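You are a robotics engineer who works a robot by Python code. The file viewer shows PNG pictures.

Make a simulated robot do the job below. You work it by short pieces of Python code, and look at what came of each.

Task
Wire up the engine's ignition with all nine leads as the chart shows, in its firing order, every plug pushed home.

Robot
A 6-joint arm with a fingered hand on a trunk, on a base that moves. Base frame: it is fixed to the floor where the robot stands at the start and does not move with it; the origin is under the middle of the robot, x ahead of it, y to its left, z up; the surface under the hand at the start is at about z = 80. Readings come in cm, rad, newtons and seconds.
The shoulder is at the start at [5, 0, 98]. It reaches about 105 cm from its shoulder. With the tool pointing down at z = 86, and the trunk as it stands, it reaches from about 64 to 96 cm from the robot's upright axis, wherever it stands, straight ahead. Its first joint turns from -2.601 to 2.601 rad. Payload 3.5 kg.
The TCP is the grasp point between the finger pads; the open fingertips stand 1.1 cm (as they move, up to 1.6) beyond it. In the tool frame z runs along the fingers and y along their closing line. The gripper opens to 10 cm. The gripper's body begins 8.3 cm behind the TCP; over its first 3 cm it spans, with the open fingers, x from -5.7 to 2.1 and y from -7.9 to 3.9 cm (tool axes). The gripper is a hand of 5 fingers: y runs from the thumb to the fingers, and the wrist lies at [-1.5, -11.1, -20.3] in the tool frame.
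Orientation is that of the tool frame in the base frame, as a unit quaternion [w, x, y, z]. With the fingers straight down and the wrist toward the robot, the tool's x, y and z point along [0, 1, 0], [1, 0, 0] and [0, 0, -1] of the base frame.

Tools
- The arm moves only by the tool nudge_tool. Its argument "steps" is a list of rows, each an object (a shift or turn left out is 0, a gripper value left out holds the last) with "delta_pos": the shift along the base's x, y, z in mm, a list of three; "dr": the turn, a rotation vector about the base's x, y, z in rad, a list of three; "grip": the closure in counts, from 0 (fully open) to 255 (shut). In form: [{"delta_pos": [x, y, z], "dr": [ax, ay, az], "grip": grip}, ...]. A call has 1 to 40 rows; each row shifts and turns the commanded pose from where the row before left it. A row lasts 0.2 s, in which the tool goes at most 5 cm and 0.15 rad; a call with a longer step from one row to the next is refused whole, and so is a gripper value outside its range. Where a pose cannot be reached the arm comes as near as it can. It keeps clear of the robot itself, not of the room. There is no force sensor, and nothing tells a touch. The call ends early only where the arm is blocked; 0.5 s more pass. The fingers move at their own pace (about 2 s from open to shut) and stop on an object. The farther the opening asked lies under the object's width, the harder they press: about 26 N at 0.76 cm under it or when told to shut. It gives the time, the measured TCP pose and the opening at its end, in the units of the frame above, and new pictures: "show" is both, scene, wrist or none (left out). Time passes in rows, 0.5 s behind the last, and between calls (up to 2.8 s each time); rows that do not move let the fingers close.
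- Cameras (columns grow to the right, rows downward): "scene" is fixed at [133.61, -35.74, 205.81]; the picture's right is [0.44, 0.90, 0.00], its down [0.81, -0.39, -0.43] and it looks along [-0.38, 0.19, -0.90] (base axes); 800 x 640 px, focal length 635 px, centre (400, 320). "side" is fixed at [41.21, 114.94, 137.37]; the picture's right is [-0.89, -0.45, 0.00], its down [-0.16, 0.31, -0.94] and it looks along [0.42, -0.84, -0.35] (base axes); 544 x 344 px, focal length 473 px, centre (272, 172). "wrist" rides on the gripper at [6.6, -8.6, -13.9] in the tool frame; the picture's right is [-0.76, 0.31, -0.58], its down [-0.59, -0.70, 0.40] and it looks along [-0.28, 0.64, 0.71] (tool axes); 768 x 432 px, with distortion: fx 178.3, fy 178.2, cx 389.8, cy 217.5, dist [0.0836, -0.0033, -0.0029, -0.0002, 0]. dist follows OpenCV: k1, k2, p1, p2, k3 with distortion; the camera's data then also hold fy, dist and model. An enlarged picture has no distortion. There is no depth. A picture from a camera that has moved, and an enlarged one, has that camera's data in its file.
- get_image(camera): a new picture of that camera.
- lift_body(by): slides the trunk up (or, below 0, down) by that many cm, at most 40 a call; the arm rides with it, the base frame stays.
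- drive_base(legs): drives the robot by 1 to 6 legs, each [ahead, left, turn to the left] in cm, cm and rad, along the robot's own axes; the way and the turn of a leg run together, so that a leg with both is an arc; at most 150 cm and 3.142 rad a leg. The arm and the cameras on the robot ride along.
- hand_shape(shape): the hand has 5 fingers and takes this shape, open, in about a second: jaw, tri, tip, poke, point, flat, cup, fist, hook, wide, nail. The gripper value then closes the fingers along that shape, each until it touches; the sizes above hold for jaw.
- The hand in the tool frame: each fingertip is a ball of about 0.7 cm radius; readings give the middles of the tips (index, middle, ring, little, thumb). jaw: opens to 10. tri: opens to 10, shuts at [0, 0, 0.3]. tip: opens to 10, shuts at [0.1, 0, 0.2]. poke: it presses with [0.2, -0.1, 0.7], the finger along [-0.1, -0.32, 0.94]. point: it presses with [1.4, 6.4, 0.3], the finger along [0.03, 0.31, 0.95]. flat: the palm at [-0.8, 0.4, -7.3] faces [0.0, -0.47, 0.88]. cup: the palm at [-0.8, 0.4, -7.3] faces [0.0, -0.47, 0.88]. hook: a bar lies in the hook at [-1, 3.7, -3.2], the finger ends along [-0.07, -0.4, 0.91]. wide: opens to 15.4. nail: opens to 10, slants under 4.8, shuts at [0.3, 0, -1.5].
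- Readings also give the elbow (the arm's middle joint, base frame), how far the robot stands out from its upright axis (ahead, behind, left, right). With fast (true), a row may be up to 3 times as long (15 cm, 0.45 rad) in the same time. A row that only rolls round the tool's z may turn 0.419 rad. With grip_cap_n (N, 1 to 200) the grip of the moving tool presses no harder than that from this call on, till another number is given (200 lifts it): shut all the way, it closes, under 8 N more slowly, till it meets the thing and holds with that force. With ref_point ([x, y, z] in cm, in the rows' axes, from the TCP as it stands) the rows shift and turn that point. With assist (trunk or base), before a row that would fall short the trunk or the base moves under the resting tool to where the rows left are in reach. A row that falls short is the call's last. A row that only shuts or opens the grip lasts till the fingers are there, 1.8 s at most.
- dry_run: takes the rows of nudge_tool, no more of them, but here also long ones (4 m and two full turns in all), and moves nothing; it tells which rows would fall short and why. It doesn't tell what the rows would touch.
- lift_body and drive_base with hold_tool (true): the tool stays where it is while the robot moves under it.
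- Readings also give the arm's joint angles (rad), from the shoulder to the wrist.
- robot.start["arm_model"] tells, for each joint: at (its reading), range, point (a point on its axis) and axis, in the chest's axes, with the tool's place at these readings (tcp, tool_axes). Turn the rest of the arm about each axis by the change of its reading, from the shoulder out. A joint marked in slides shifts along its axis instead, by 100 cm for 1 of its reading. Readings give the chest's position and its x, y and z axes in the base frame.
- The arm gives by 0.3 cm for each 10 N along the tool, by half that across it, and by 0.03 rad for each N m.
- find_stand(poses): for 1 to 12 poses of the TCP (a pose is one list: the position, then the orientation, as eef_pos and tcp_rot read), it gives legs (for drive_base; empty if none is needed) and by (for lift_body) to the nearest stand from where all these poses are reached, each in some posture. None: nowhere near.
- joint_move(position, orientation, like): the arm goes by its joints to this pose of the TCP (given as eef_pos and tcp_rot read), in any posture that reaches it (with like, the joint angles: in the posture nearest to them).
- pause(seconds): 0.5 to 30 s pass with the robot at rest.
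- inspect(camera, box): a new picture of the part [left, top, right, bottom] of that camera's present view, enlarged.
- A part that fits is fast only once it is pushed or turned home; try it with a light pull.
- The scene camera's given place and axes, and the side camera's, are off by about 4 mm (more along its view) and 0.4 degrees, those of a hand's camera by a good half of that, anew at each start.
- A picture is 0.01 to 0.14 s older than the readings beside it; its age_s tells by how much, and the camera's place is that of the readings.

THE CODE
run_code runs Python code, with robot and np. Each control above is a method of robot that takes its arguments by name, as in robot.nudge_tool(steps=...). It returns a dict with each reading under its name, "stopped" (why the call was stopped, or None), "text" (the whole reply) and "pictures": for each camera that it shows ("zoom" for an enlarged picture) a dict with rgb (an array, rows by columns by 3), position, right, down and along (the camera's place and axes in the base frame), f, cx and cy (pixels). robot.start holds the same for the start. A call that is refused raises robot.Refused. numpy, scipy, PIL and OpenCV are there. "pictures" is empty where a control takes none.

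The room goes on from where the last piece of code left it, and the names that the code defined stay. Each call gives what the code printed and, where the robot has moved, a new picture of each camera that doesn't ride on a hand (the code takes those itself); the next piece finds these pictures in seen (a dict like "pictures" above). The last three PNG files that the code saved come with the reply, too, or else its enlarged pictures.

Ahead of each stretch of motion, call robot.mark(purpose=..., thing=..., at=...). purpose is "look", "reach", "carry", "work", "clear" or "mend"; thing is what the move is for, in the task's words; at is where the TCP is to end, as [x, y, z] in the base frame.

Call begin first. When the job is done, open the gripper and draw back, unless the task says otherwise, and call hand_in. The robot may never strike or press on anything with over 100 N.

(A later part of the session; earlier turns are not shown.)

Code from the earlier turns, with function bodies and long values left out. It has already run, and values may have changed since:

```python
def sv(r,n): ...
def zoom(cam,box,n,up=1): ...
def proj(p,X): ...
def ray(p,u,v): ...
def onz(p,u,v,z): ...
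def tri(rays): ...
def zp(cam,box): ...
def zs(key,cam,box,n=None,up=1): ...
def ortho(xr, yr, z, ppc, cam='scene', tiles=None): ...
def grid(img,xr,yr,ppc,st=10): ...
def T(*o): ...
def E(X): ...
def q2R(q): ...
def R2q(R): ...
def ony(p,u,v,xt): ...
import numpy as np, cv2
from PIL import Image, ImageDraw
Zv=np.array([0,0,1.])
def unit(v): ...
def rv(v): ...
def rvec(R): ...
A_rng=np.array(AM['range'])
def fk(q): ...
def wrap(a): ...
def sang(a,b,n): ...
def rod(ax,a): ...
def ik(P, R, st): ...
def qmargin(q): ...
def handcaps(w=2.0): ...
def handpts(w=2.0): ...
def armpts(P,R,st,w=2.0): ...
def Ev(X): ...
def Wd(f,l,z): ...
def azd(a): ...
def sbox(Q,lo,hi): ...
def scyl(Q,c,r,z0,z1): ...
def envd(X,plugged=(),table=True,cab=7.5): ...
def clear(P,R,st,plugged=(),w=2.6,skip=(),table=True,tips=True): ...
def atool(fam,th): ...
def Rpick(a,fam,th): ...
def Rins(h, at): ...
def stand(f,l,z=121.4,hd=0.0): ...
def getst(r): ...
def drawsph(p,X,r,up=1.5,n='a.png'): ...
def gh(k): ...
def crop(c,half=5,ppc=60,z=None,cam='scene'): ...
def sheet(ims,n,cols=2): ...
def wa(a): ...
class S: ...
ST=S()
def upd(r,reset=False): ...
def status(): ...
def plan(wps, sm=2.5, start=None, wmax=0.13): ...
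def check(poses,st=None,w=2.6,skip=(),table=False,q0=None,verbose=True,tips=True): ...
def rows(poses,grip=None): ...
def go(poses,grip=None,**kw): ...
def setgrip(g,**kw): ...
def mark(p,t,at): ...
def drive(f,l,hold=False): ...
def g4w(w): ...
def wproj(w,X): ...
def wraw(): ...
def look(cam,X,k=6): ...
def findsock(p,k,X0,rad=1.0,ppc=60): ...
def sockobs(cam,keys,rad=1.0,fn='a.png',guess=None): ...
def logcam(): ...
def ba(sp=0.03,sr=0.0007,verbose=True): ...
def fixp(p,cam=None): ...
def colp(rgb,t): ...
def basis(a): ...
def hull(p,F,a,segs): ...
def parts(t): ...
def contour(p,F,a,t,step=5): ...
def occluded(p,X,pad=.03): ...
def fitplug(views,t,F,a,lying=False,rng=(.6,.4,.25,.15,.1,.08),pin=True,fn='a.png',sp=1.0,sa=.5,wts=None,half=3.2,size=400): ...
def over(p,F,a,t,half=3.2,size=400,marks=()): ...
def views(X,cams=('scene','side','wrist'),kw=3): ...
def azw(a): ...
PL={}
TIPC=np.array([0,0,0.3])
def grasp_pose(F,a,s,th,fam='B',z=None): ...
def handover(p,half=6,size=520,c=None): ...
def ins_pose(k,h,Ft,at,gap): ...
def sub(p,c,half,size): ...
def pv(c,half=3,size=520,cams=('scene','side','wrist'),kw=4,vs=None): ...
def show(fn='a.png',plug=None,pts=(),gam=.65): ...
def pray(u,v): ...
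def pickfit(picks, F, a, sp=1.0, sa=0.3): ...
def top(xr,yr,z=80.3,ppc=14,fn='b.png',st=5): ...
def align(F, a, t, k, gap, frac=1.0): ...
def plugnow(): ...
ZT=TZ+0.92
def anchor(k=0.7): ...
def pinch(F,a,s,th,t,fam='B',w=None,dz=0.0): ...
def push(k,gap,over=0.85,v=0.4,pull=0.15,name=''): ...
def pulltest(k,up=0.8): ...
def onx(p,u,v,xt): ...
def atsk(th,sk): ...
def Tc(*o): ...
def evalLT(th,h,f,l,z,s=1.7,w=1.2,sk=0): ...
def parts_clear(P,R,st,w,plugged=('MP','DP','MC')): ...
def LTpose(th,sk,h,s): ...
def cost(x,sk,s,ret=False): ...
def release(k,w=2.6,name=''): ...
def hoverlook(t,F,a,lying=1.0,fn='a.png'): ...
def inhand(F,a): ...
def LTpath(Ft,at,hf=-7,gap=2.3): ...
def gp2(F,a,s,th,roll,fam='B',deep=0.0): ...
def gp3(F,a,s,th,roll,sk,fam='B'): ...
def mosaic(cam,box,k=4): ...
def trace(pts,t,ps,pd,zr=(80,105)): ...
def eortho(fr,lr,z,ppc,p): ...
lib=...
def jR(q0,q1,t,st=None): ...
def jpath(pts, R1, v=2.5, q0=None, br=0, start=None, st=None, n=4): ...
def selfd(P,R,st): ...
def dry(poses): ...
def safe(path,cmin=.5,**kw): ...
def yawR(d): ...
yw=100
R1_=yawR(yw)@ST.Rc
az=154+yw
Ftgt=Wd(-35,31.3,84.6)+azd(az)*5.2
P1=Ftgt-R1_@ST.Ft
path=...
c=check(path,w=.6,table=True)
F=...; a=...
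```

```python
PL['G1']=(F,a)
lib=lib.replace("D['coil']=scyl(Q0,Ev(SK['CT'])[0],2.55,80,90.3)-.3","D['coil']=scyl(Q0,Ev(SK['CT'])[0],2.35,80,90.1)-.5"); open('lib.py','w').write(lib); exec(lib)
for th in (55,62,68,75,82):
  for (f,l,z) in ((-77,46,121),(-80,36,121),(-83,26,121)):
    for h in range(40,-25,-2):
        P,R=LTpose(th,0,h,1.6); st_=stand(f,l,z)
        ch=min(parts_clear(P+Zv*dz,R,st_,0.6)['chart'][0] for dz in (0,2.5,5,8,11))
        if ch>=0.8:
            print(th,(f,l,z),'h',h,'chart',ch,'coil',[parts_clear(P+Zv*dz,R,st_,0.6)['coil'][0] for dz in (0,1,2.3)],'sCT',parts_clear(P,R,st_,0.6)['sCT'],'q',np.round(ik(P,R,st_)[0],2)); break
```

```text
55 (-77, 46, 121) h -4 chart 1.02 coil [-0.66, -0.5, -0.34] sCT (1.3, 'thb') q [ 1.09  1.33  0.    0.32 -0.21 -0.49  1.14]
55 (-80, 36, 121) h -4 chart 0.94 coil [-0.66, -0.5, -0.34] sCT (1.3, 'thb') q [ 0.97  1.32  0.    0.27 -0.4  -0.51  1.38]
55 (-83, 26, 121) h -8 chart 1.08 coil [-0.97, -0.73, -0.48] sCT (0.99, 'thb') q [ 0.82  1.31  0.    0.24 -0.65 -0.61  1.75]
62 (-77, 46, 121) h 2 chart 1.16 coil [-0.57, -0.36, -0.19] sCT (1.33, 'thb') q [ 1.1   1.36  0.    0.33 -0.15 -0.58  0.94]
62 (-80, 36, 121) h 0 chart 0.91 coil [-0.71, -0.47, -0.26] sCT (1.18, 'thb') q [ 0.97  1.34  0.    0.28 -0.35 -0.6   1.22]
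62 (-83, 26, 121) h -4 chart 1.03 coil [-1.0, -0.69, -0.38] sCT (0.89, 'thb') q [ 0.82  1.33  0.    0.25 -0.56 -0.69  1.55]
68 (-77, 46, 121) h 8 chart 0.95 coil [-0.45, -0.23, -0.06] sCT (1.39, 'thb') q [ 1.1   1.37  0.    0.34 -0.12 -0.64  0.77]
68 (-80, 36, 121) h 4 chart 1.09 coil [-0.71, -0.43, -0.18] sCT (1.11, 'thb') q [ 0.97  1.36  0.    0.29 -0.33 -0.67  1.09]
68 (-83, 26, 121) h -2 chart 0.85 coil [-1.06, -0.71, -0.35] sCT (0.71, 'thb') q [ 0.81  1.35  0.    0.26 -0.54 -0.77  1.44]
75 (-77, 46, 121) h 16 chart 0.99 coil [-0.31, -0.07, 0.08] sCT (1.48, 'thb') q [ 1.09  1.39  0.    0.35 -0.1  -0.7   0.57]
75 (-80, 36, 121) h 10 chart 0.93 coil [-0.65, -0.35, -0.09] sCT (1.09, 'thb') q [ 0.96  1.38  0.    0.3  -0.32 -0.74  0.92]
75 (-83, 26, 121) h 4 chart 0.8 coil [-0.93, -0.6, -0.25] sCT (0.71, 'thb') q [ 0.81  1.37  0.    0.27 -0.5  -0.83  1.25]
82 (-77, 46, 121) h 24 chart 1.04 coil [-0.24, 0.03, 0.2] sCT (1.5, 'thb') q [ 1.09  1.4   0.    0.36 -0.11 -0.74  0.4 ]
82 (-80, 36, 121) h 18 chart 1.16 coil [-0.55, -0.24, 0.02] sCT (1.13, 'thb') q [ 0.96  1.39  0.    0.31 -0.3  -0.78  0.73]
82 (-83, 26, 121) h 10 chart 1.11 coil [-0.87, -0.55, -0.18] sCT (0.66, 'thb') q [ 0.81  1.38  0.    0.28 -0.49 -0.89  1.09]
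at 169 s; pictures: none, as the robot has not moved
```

```python
import inspect
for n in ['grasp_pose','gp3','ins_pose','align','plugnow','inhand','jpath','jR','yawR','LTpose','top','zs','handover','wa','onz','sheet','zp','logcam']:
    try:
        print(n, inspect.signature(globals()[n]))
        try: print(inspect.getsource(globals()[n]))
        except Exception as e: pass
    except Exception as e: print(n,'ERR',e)
print(TIPC, ZT)
print(PL.keys())
status()
sc=robot.get_image(camera='scene')['pictures']['scene']; Image.fromarray(sc['rgb']).save('s.png')
sd=robot.get_image(camera='side')['pictures']['side']; Image.fromarray(sd['rgb']).resize((1088,688)).save('d.png')
F,a=PL['G1']['F'],PL['G1']['a'] if isinstance(PL['G1'],dict) else None
```

```text
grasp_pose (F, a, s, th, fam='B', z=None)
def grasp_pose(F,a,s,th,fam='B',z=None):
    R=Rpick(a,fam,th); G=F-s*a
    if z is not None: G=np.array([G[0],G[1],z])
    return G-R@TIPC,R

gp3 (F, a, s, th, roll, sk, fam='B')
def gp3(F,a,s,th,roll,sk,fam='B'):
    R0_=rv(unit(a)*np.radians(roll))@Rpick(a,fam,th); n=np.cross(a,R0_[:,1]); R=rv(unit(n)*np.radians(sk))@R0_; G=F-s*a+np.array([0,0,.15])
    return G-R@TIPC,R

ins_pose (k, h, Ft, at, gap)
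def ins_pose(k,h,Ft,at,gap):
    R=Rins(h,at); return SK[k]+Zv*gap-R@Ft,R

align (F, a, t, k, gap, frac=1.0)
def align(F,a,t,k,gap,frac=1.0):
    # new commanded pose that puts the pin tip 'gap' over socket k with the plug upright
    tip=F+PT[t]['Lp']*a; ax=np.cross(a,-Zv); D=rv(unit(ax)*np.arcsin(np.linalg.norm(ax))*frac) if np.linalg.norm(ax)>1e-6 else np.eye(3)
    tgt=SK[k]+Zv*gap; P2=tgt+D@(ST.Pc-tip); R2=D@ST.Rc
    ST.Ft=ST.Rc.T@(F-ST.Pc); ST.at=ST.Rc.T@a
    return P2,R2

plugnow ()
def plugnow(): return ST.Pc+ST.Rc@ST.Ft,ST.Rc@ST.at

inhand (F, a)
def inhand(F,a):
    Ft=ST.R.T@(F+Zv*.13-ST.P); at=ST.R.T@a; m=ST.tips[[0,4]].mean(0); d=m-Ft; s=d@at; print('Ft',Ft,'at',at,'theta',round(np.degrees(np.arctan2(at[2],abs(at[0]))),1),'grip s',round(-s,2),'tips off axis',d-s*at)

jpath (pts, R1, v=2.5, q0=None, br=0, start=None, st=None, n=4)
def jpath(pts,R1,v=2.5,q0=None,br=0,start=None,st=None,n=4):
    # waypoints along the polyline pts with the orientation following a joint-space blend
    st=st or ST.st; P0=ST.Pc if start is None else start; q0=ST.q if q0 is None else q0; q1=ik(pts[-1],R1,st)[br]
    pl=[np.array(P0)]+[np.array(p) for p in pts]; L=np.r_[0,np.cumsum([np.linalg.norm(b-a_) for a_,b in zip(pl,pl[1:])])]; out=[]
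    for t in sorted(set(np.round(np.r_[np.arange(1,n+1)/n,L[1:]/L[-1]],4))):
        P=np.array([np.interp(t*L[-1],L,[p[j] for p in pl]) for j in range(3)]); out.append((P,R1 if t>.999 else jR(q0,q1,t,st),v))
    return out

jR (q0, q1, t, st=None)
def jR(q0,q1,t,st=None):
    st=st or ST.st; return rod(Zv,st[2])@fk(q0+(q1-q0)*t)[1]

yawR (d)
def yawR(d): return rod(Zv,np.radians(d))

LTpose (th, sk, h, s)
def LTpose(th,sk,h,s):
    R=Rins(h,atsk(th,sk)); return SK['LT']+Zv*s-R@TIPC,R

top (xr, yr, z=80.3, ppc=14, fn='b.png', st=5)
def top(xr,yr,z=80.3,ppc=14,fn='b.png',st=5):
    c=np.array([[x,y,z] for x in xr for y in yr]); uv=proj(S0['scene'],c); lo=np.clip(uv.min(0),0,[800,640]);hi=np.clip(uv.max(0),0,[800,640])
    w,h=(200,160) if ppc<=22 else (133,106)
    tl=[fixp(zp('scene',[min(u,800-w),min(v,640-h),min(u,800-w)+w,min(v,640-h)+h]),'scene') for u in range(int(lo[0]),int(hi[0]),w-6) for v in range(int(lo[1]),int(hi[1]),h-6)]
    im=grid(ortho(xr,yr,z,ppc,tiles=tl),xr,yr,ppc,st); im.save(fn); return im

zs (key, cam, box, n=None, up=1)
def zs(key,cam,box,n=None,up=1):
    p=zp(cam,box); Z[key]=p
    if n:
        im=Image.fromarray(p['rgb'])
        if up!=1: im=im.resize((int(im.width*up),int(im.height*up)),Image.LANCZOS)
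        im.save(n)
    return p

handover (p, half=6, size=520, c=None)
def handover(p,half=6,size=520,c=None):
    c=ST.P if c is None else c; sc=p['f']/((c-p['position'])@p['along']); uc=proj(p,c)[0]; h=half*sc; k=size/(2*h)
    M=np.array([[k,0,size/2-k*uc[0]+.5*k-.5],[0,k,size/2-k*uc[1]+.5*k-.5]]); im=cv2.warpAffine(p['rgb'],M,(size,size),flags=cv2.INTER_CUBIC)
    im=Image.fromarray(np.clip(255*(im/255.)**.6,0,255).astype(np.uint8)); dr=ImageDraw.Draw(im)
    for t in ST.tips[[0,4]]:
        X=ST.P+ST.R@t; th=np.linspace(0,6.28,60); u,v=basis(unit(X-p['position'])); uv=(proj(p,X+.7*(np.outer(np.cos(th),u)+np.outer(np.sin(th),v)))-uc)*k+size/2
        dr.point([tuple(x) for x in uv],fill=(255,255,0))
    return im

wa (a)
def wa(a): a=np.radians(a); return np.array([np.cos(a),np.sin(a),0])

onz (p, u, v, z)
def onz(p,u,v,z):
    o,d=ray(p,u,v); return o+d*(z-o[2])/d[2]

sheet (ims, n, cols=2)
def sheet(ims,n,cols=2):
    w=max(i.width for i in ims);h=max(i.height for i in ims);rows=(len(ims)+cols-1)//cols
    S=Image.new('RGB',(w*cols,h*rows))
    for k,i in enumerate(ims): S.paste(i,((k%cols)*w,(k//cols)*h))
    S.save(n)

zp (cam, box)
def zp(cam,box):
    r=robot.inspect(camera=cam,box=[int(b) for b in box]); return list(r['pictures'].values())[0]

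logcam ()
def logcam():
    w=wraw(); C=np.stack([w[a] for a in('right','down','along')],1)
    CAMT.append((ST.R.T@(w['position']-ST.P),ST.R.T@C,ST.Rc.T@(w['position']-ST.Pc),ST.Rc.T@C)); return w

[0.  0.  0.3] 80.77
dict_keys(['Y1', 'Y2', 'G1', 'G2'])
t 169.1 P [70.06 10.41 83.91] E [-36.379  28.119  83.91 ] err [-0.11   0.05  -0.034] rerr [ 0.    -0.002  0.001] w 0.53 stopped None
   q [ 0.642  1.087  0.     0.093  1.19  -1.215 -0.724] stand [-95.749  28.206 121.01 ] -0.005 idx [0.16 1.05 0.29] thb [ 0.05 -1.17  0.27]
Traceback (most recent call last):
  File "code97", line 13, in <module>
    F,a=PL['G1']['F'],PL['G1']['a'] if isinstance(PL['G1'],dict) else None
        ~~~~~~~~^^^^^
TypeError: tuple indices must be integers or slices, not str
at 169 s; pictures: s.png, d.png
```

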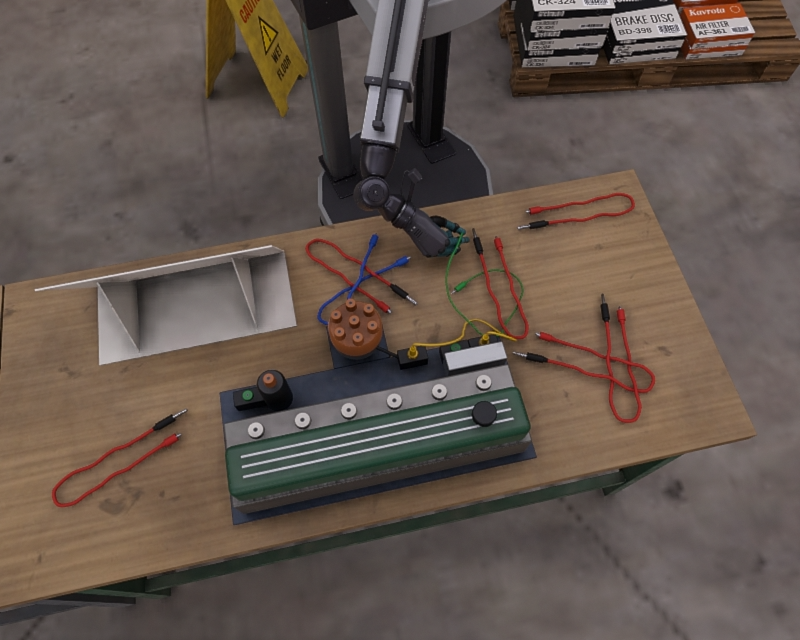

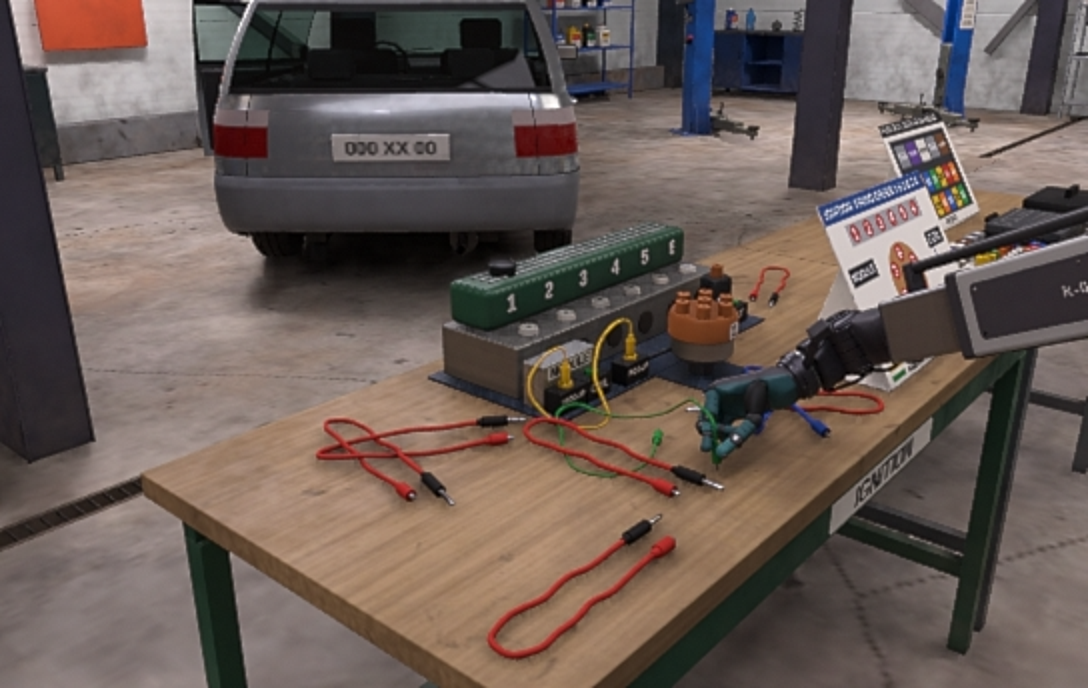

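```python
print(PL['G1'])
F,a=PL['G1'][:2]
pv(F+Zv*1.5,4.5,size=520,kw=2.5); show('a.png',(F,a,'green'),pts=[ST.P+ST.R@t-Zv*.13 for t in ST.tips[[0,4]]])
inhand(F,a)
print(ST.R, ST.tips)
zs('x','scene',[400,200,560,330],'b.png')
zs('y','side',[310,170,400,240],'c.png')
```

```text
(array([70.174,  8.944, 81.072]), array([-0.082, -0.168, -0.982]))
Ft [-3.046  0.349  0.308] at [-0.913 -0.029  0.406] theta 24.0 grip s 2.88 tips off axis [ 0.524 -0.492  1.142]
[[ 0.082  0.995  0.053]
 [ 0.554 -0.09   0.827]
 [ 0.828 -0.038 -0.559]] [[ 0.16  1.05  0.29]
 [-0.89 -1.21 -3.3 ]
 [-2.36 -1.66 -4.05]
 [-3.43 -1.65 -4.87]
 [ 0.05 -1.17  0.27]]
at 169 s; pictures: a.png, b.png, c.png
```

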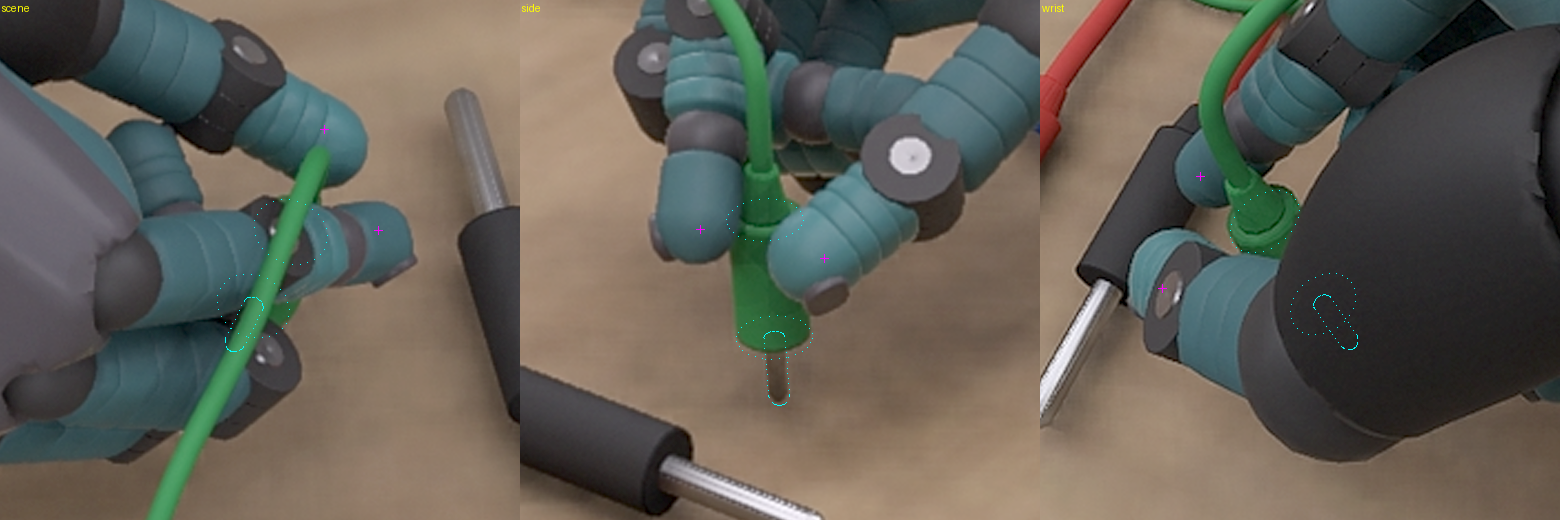

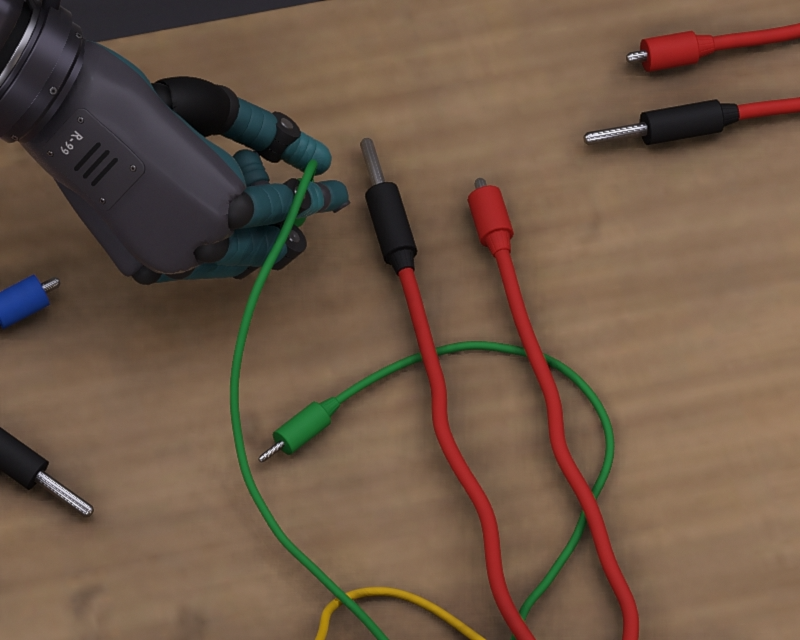

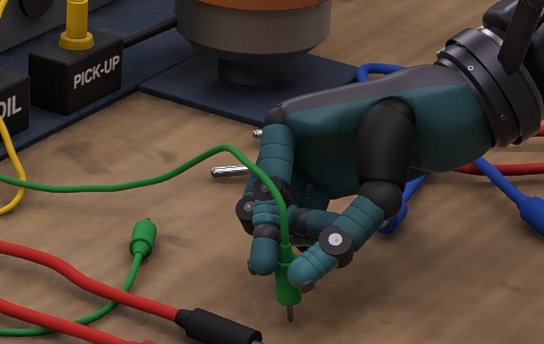

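```python
print(robot.start['text'][:2500])
print(A_rng)
for (t,Pc,Rc,P,R) in ST.log:
    if P[2]<81.6: print(t,'cmd',Pc[2].round(2),'meas',P[2].round(2),'th',round(np.degrees(np.arctan2(-R[2,0],-R[2,2])),1),'roll',round(np.degrees(np.arcsin(R[2,1])),1),'rerr',rvec(R@Rc.T).round(3), 'xy',(P-Pc)[:2].round(2))
```

```text
time_s: 0.0
eef_pos: [66.38, -33.31, 119.75]
tcp_rot: [-0.001, 0.707, 0.708, 0.001]
width: 9.97
shape: jaw
fingertips: [[0.69, 5.58, -0.04], [-1.16, 5.7, 0.3], [-2.8, 5.62, -0.02], [-4.35, 5.29, -2.1], [-0.03, -5.85, 0.19]]
joint angles: [0.606, 2.173, 0.0, 0.262, 0.349, -1.614, -0.489]
elbow: [48.39, -30.09, 134.45]
trunk travel left (down, up): [-47.5, 23.5]
robot x, y, heading: [-0.02, 0.17, -0.006]
stands out: [73.4, 31.0, 31.0, 39.8]
chest position: [-0.02, 0.06, 97.96]
chest axes: [[1.0, 0.0, 0.0007], [0.0, 1.0, 0.0001], [-0.0007, -0.0001, 1.0]]
[[-2.566  2.566]
 [ 0.663  2.409]
 [ 0.     0.   ]
 [ 0.     0.332]
 [-2.862  2.862]
 [-2.007  2.007]
 [-3.002  3.002]]
14.7 cmd 80.9 meas 81.12 th 44.0 roll 0.1 rerr [-0.006 -0.004 -0.004] xy [-0.01  0.05]
15.8 cmd 80.9 meas 81.0 th 44.1 roll 0.1 rerr [-0.007 -0.004 -0.005] xy [ 0.06 -0.13]
42.8 cmd 81.05 meas 81.02 th 42.4 roll -0.2 rerr [ 0.001  0.004 -0.001] xy [-0.04  0.03]
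44.5 cmd 81.05 meas 80.99 th 42.6 roll 0.0 rerr [ 0.    -0.     0.001] xy [0.01 0.01]
66.8 cmd 80.93 meas 80.99 th 52.1 roll 0.1 rerr [-0.001 -0.002  0.   ] xy [-0.13  0.21]
69.1 cmd 80.93 meas 81.0 th 52.1 roll 0.1 rerr [-0.001 -0.002  0.   ] xy [-0.14  0.23]
82.9 cmd 80.6 meas 81.04 th 47.0 roll 0.2 rerr [-0.001 -0.004 -0.002] xy [-0.04  0.02]
84.2 cmd 80.6 meas 81.04 th 47.3 roll 0.3 rerr [-0.005 -0.005 -0.002] xy [-0.09  0.04]
89.0 cmd 80.9 meas 80.95 th 47.1 roll 0.2 rerr [ 0.002 -0.004 -0.006] xy [-0.15  0.19]
90.3 cmd 80.9 meas 81.11 th 47.5 roll 0.3 rerr [-0.006 -0.006  0.   ] xy [-0.06 -0.1 ]
113.4 cmd 81.08 meas 81.18 th 20.5 roll -0.4 rerr [-0.     0.007  0.002] xy [ 0.01 -0.06]
115.7 cmd 81.08 meas 81.13 th 20.5 roll -0.4 rerr [-0.     0.007  0.002] xy [ 0.01 -0.07]
at 169 s; pictures: none, as the robot has not moved
```

```python
mark('mend','green lead plug',ST.Pc)
r=robot.nudge_tool(steps=[{'grip':g4w(2.2)},{},{}]); upd(r); status()
pv(F+Zv*1.0+np.array([0,1.5,0]),5.5,size=520,kw=2.2); show('a.png',None,pts=[ST.P+ST.R@t-Zv*.13 for t in ST.tips[[0,4]]])
```

```text
t 170.5 P [70.06 10.41 83.93] E [-36.379  28.119  83.93 ] err [-0.11   0.05  -0.014] rerr [ 0.002 -0.001  0.001] w 2.04 stopped None
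   q [ 0.642  1.087  0.     0.093  1.189 -1.215 -0.724] stand [-95.749  28.206 121.01 ] -0.005 idx [0.1  1.88 0.38] thb [ 0.03 -1.9   0.27]
at 171 s; pictures: scene, side, a.png
```

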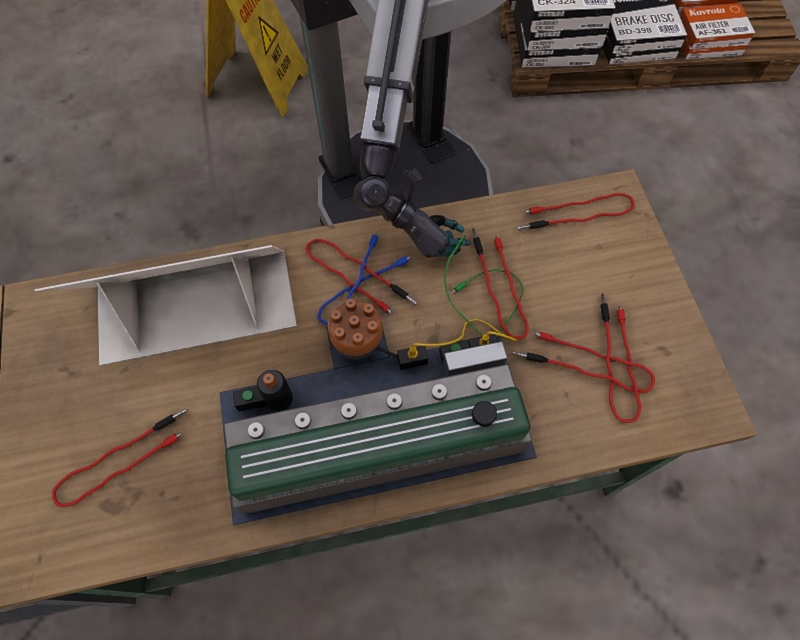

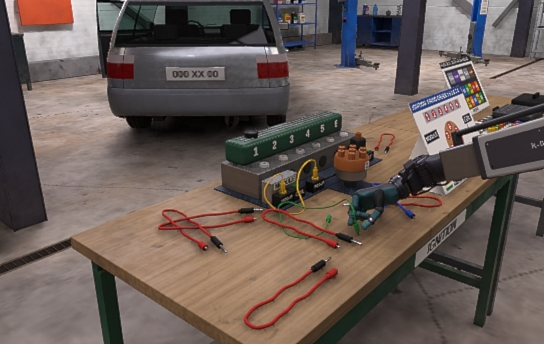

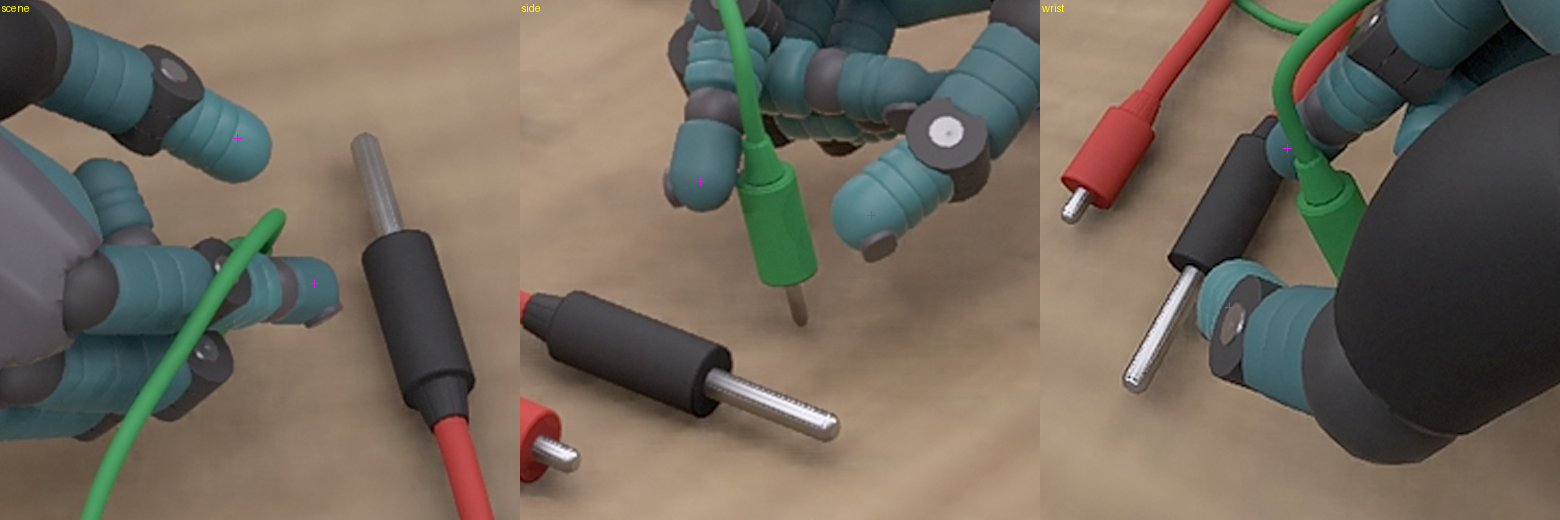

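```python
F2,a2=pickfit([(1.3,800,320),(0,788,274),(-2.45,768,177),(-3.35,756,141),(-2.45,1329,192),(-3.35,1308,160)],F,a,sp=.5)
print(F2,a2,'tip',F2+1.4*a2); inhand(F2,a2)
F3,a3,info,ims=fitplug(views(F2,kw=2.5),'green',F2,a2,rng=(.2,.15,.1,.08,.08),fn='b.png',size=500); print(F3,a3,info,'tip',F3+1.4*a3); inhand(F3,a3)
show('a.png',(F2,a2,'green'))
```

```text
resid [0.03, 0.05, 0.07, 0.01, 0.05, 0.03]
[70.356  9.06  81.097] [-0.214 -0.181 -0.96 ] tip [70.057  8.806 79.754]
Ft [-2.963  0.522  0.406] at [-0.914 -0.158  0.374] theta 22.3 grip s 2.71 tips off axis [ 0.55  -0.962  0.935]
[70.338  9.138 81.188] [-0.226 -0.171 -0.959] [('scene', 1, 0.018), ('side', 32, 0.02), ('wrist', 13, 0.013)] tip [70.022  8.898 79.845]
Ft [-2.846  0.494  0.419] at [-0.908 -0.171  0.382] theta 22.8 grip s 2.59 tips off axis [ 0.555 -0.947  0.896]
at 171 s; pictures: b.png, a.png
```

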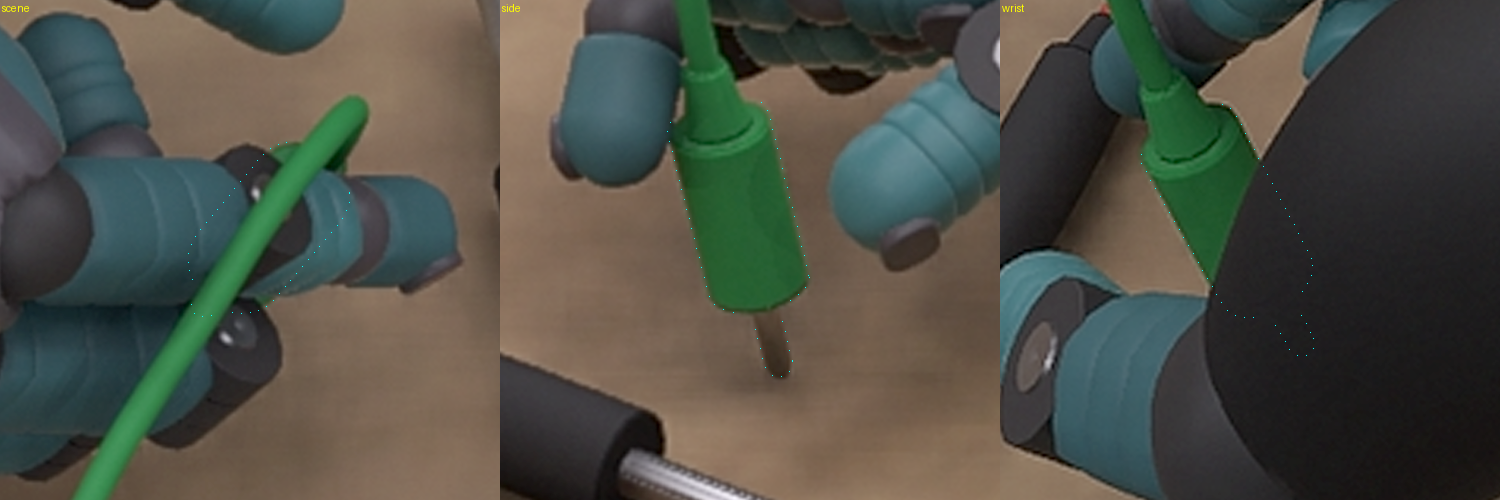

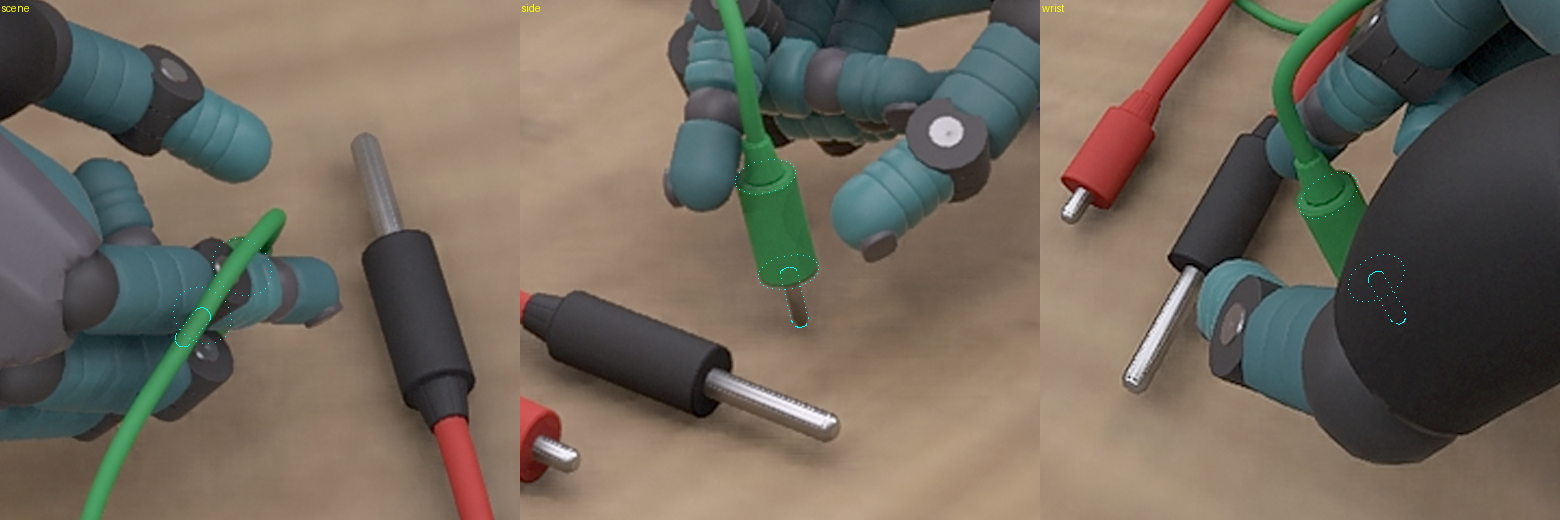

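```python
PL['G1']=(F3,a3)
P1=ST.Pc+np.array([0.2,1.6,0.2])
mark('mend','green lead plug',P1)
path=plan([(P1,None,0.45)],sm=1.5); print(len(path))
go(path,grip={2:g4w(3.6)})
pv(F3+Zv*0.5+np.array([0.5,2.5,0]),5.5,size=520,kw=2.2); show('a.png',None)
```

```text
6
t 172.0 P [70.5  12.07 84.27] E [-36.34   29.835  84.27 ] err [0.13  0.11  0.126] rerr [-0.001  0.     0.   ] w 2.92 stopped None
   q [ 0.613  1.087  0.     0.086  1.199 -1.19  -0.716] stand [-95.749  28.206 121.01 ] -0.005 idx [-0.02  2.56  0.41] thb [-0.05 -2.63  0.34]
at 173 s; pictures: scene, side, a.png
```

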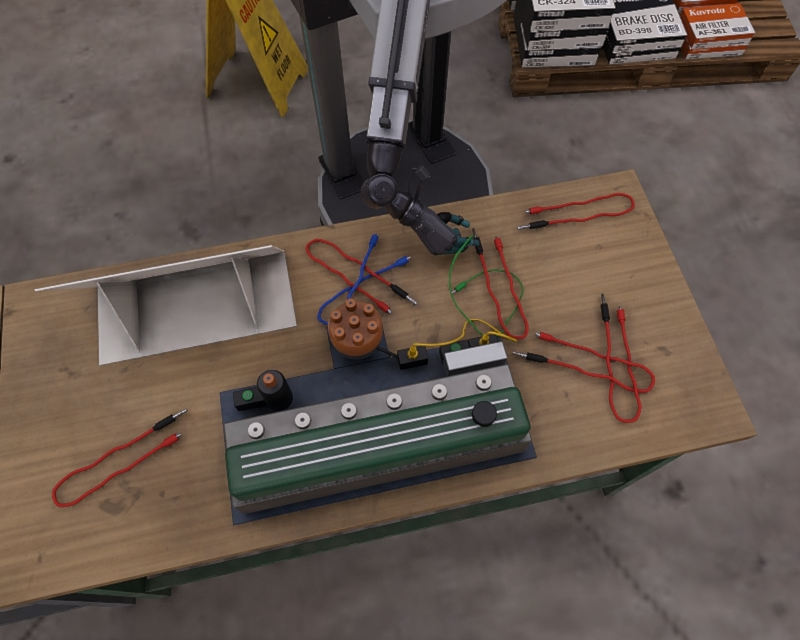

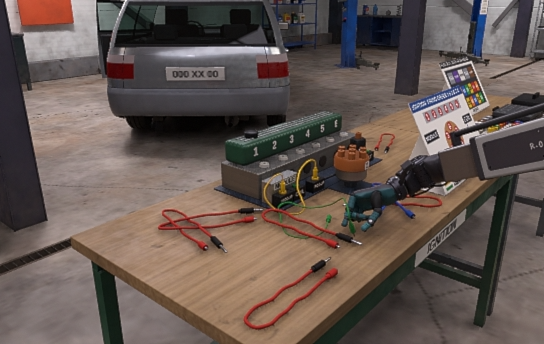

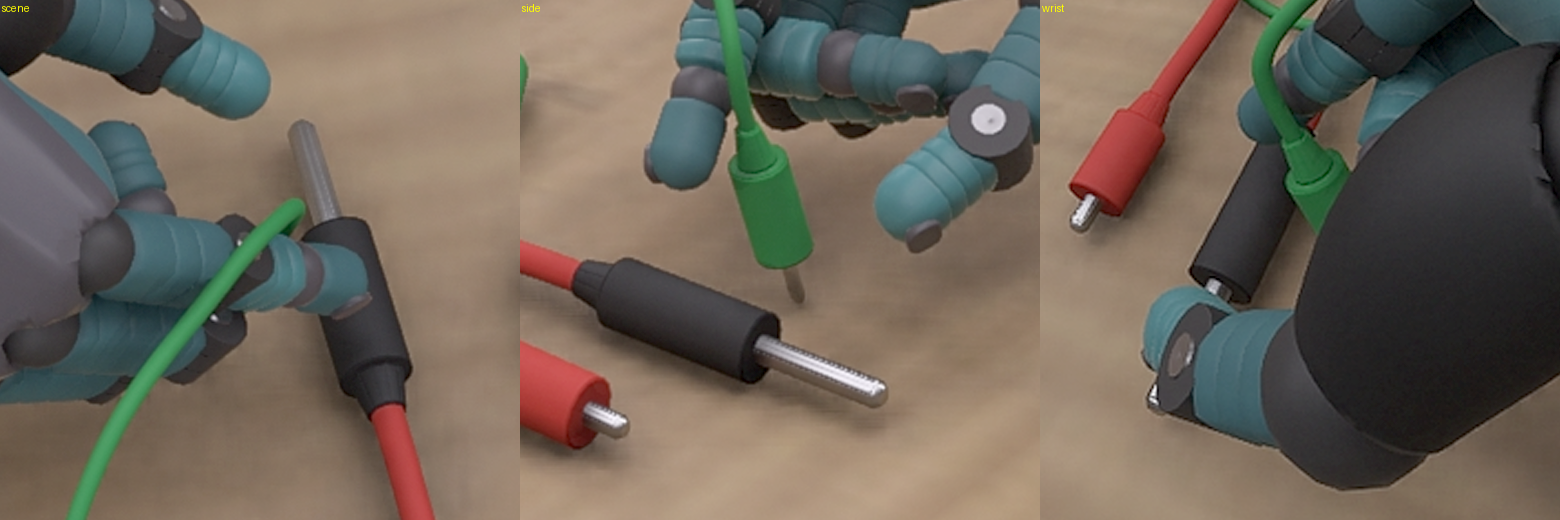

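```python
F2,a2=pickfit([(1.3,798,296),(0,786,254),(-2.45,759,162),(-3.35,749,132),(-2.45,1318,175),(-3.35,1296,143)],F3,a3,sp=.5)
print(F2,a2,'tip',F2+1.4*a2); inhand(F2,a2)
F3,a3,info,ims=fitplug(views(F2,kw=2.5),'green',F2,a2,rng=(.2,.15,.1,.08,.08),fn='b.png',size=500); print(F3,a3,info,'tip',F3+1.4*a3); inhand(F3,a3)
pv(F3+Zv*5+np.array([2,1,0]),8,size=520,kw=1.5); show('a.png',(F3,a3,'green'))
```

```text
resid [0.04, 0.07, 0.04, 0.07, 0.07, 0.06]
[71.154 10.2   81.135] [-0.217 -0.271 -0.938] tip [70.849  9.82  79.823]
Ft [-3.469  0.94   0.175] at [-0.944 -0.154  0.29 ] theta 17.1 grip s 3.04 tips off axis [ 0.568 -1.443  1.081]
[71.226 10.1   81.175] [-0.178 -0.325 -0.929] [('side', 31, 0.021), ('wrist', 5, 0.005)] tip [70.977  9.644 79.875]
Ft [-3.486  1.02   0.073] at [-0.964 -0.11   0.243] theta 14.1 grip s 3.14 tips off axis [ 0.428 -1.4    1.063]
at 178 s; pictures: b.png, a.png
```

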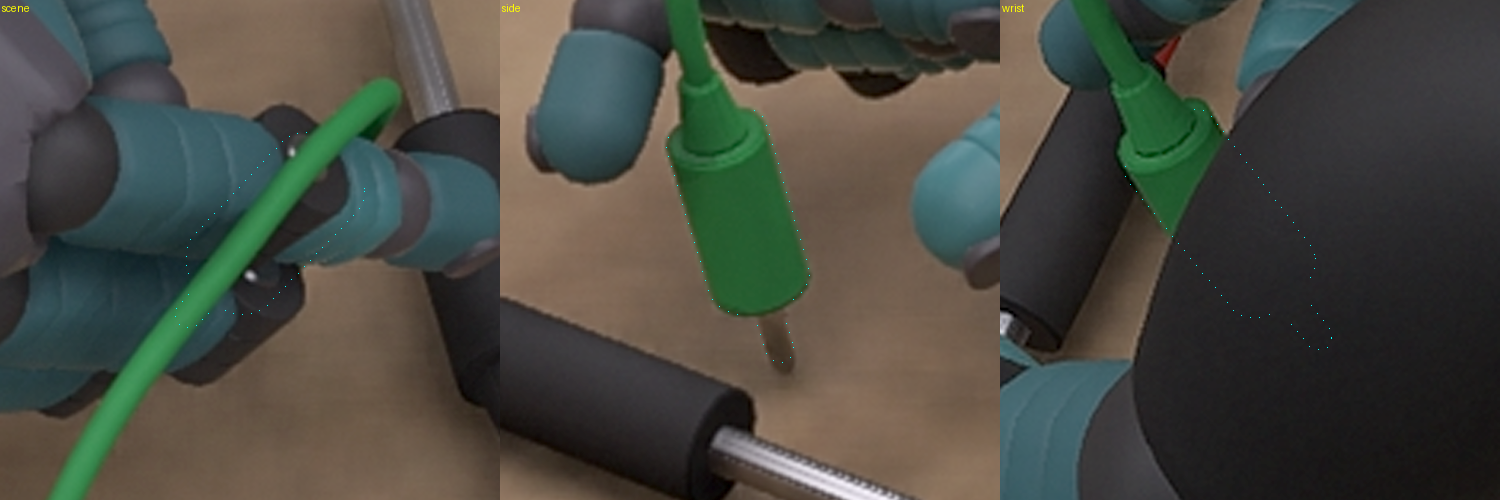

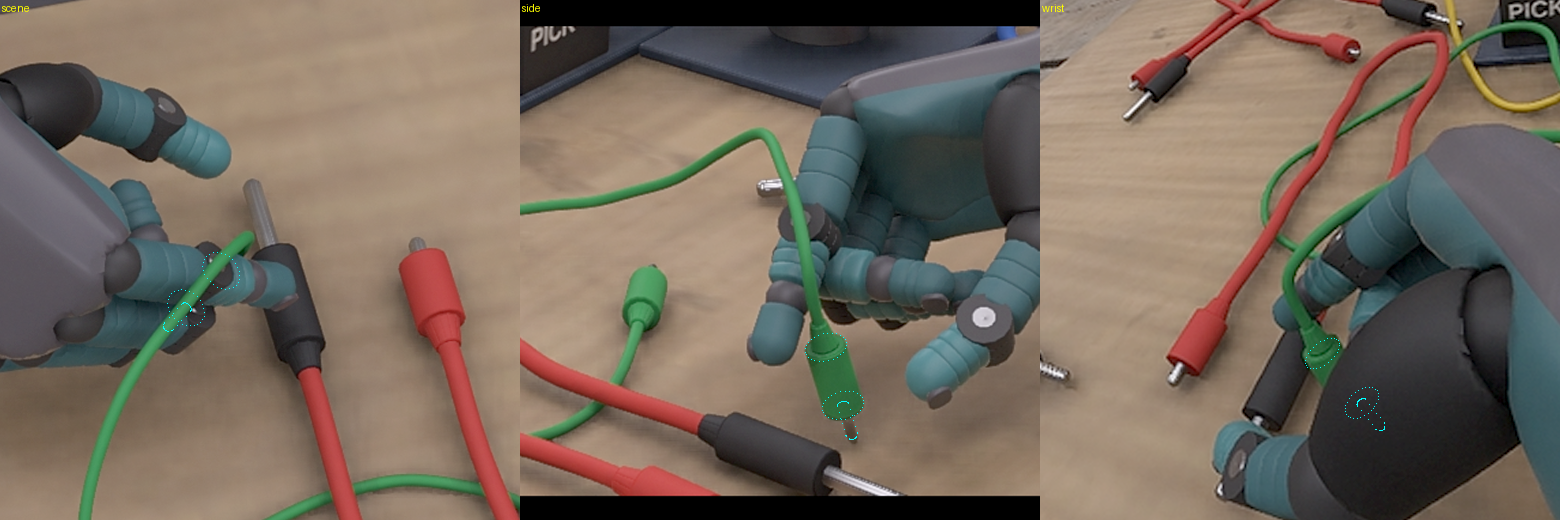

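```python
pts=[(818,315),(812,285),(807,255),(801,225),(794,195),(785,165),(772,140),(757,133),(735,143),(700,167),(660,186),(600,200),(540,207)]
pts=[(u-520,v) for u,v in pts]
for pd in (ST.pv[0],ST.pv[2]):
    import io,contextlib
    with contextlib.redirect_stdout(io.StringIO()): out=trace(pts,'green',ST.pv[1],pd,zr=(81,92))
    print(pd['cam'])
    for p_,o in zip(pts,out): print(p_,[(X.round(1).tolist(),(ST.R.T@(X+Zv*.13-ST.P)).round(1).tolist()) for X in o])
print([ (n,np.round(a_,1).tolist(),np.round(b_,1).tolist()) for n,a_,b_,r_ in handcaps(3.6)[:3]])
```

```text
scene
(298, 315) [([73.0, 7.5, 82.8], [-3.5, 2.9, -2.9]), ([71.8, 11.4, 84.8], [0.3, 1.3, -0.8])]
(292, 285) [([73.1, 7.9, 84.0], [-2.2, 3.0, -3.2]), ([72.2, 11.0, 85.5], [0.7, 1.7, -1.5])]
(287, 255) [([73.0, 9.1, 85.6], [-0.3, 2.7, -3.1]), ([72.5, 10.6, 86.3], [1.1, 2.1, -2.3])]
(281, 225) [([73.0, 9.8, 86.9], [1.2, 2.6, -3.2])]
(274, 195) [([73.4, 9.4, 87.6], [1.7, 3.0, -4.0])]
(265, 165) [([73.9, 9.1, 88.4], [2.2, 3.4, -4.7])]
(252, 140) [([75.2, 6.3, 87.9], [0.3, 5.1, -6.6]), ([74.2, 9.6, 89.4], [3.3, 3.7, -4.8])]
(237, 133) [([76.3, 4.4, 87.2], [-1.2, 6.4, -7.8])]
(215, 143) [([77.5, 3.1, 86.1], [-2.8, 7.7, -8.1])]
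(180, 167) []
(140, 186) []
(80, 200) []
(20, 207) [([81.5, 10.2, 85.9], [1.3, 11.0, -1.9])]
wrist
(298, 315) [([71.9, 11.1, 84.6], [-0.0, 1.5, -1.0])]
(292, 285) [([72.1, 11.3, 85.6], [0.9, 1.6, -1.4])]
(287, 255) [([72.4, 11.1, 86.5], [1.6, 1.9, -2.0])]
(281, 225) [([72.8, 10.4, 87.2], [1.8, 2.3, -2.9])]
(274, 195) [([73.4, 9.3, 87.6], [1.6, 3.0, -4.0]), ([72.8, 11.3, 88.5], [3.4, 2.2, -3.0])]
(265, 165) [([73.3, 10.8, 89.2], [3.8, 2.7, -3.7])]
(252, 140) [([74.1, 9.9, 89.6], [3.6, 3.5, -4.6])]
(237, 133) [([76.6, 3.7, 86.9], [-1.9, 6.7, -8.1])]
(215, 143) [([77.3, 3.6, 86.3], [-2.4, 7.5, -7.9])]
(180, 167) []
(140, 186) []
(80, 200) [([82.1, 3.2, 83.1], [-4.8, 12.4, -6.2]), ([79.4, 10.4, 86.6], [1.9, 8.9, -2.3])]
(20, 207) [([81.6, 9.9, 85.7], [1.0, 11.2, -2.1])]
[('idx', [0.1, 2.5, 0.2], [0.2, 2.6, -1.0]), ('idx', [0.2, 2.6, -1.0], [0.5, 2.8, -3.3]), ('idx', [0.5, 2.8, -3.3], [0.9, 2.8, -7.9])]
at 178 s; pictures: none, as the robot has not moved
```

```python
anchor()
Fm=(F2+F3)/2; am=unit(a2+a3); PL['G1']=(Fm,am)
R1=rv(ST.Rc[:,1]*np.radians(-30))@ST.Rc
print('z',R1[:,2],'at',R1.T@am)
G=Fm-1.55*am+Zv*.15
P1=G-R1@np.array([0,0,.35]); P1=P1-R1[:,1]*((P1-ST.Pc)@R1[:,1])
C=np.array([1.4,2.4,-2.9]); print('contact shift',P1+R1@C-(ST.Pc+ST.Rc@C),'P1',P1)
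path=plan([(P1,R1,0.6)],sm=1.5,wmax=0.08)
print(safe(path,.2,w=3.6,table=True))
```

```text
anchor: cam-tcp [ 0.006 -0.199 -0.036] Pc [70.463 11.967 84.219]
z [ 0.004  0.439 -0.899] at [-0.694 -0.133  0.707]
contact shift [-0.008  0.202 -0.669] P1 [70.292 10.569 83.115]
rows 8 clear (2.25, 'table', 'idx', 7) qmargin (np.float64(0.176), 7, array([ 0.5 ,  1.17,  0.  ,  0.04,  0.8 , -0.88, -0.69])) jump 0.06 qend [ 0.5   1.17  0.    0.04  0.8  -0.88 -0.69]
   self 2.69
True
at 180 s; pictures: scene, side
```

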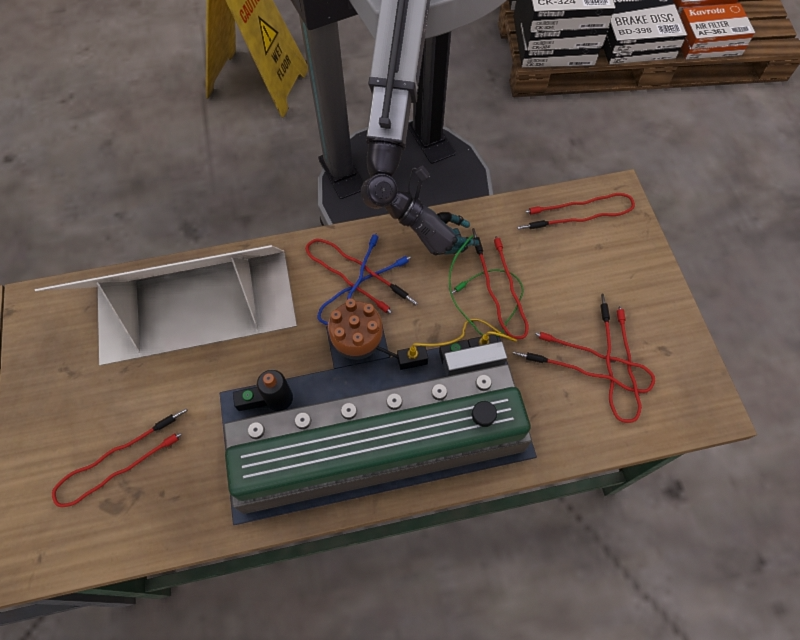

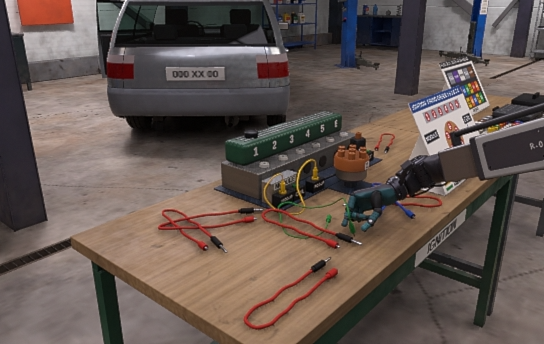

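```python
mark('mend','green lead plug',P1)
go(path)
pv(Fm+Zv*1.5+np.array([0.3,0.5,0]),4,size=520,kw=2.5); show('a.png',(Fm,am,'green'))
```

```text
t 182.5 P [70.19 10.82 83.19] E [-36.349  28.548  83.19 ] err [-0.102  0.251  0.075] rerr [-0.001  0.002 -0.007] w 2.92 stopped None
   q [ 0.497  1.173  0.     0.033  0.794 -0.867 -0.679] stand [-95.753  28.225 121.01 ] -0.005 idx [-0.02  2.56  0.41] thb [-0.05 -2.63  0.34]
at 184 s; pictures: scene, side, a.png
```

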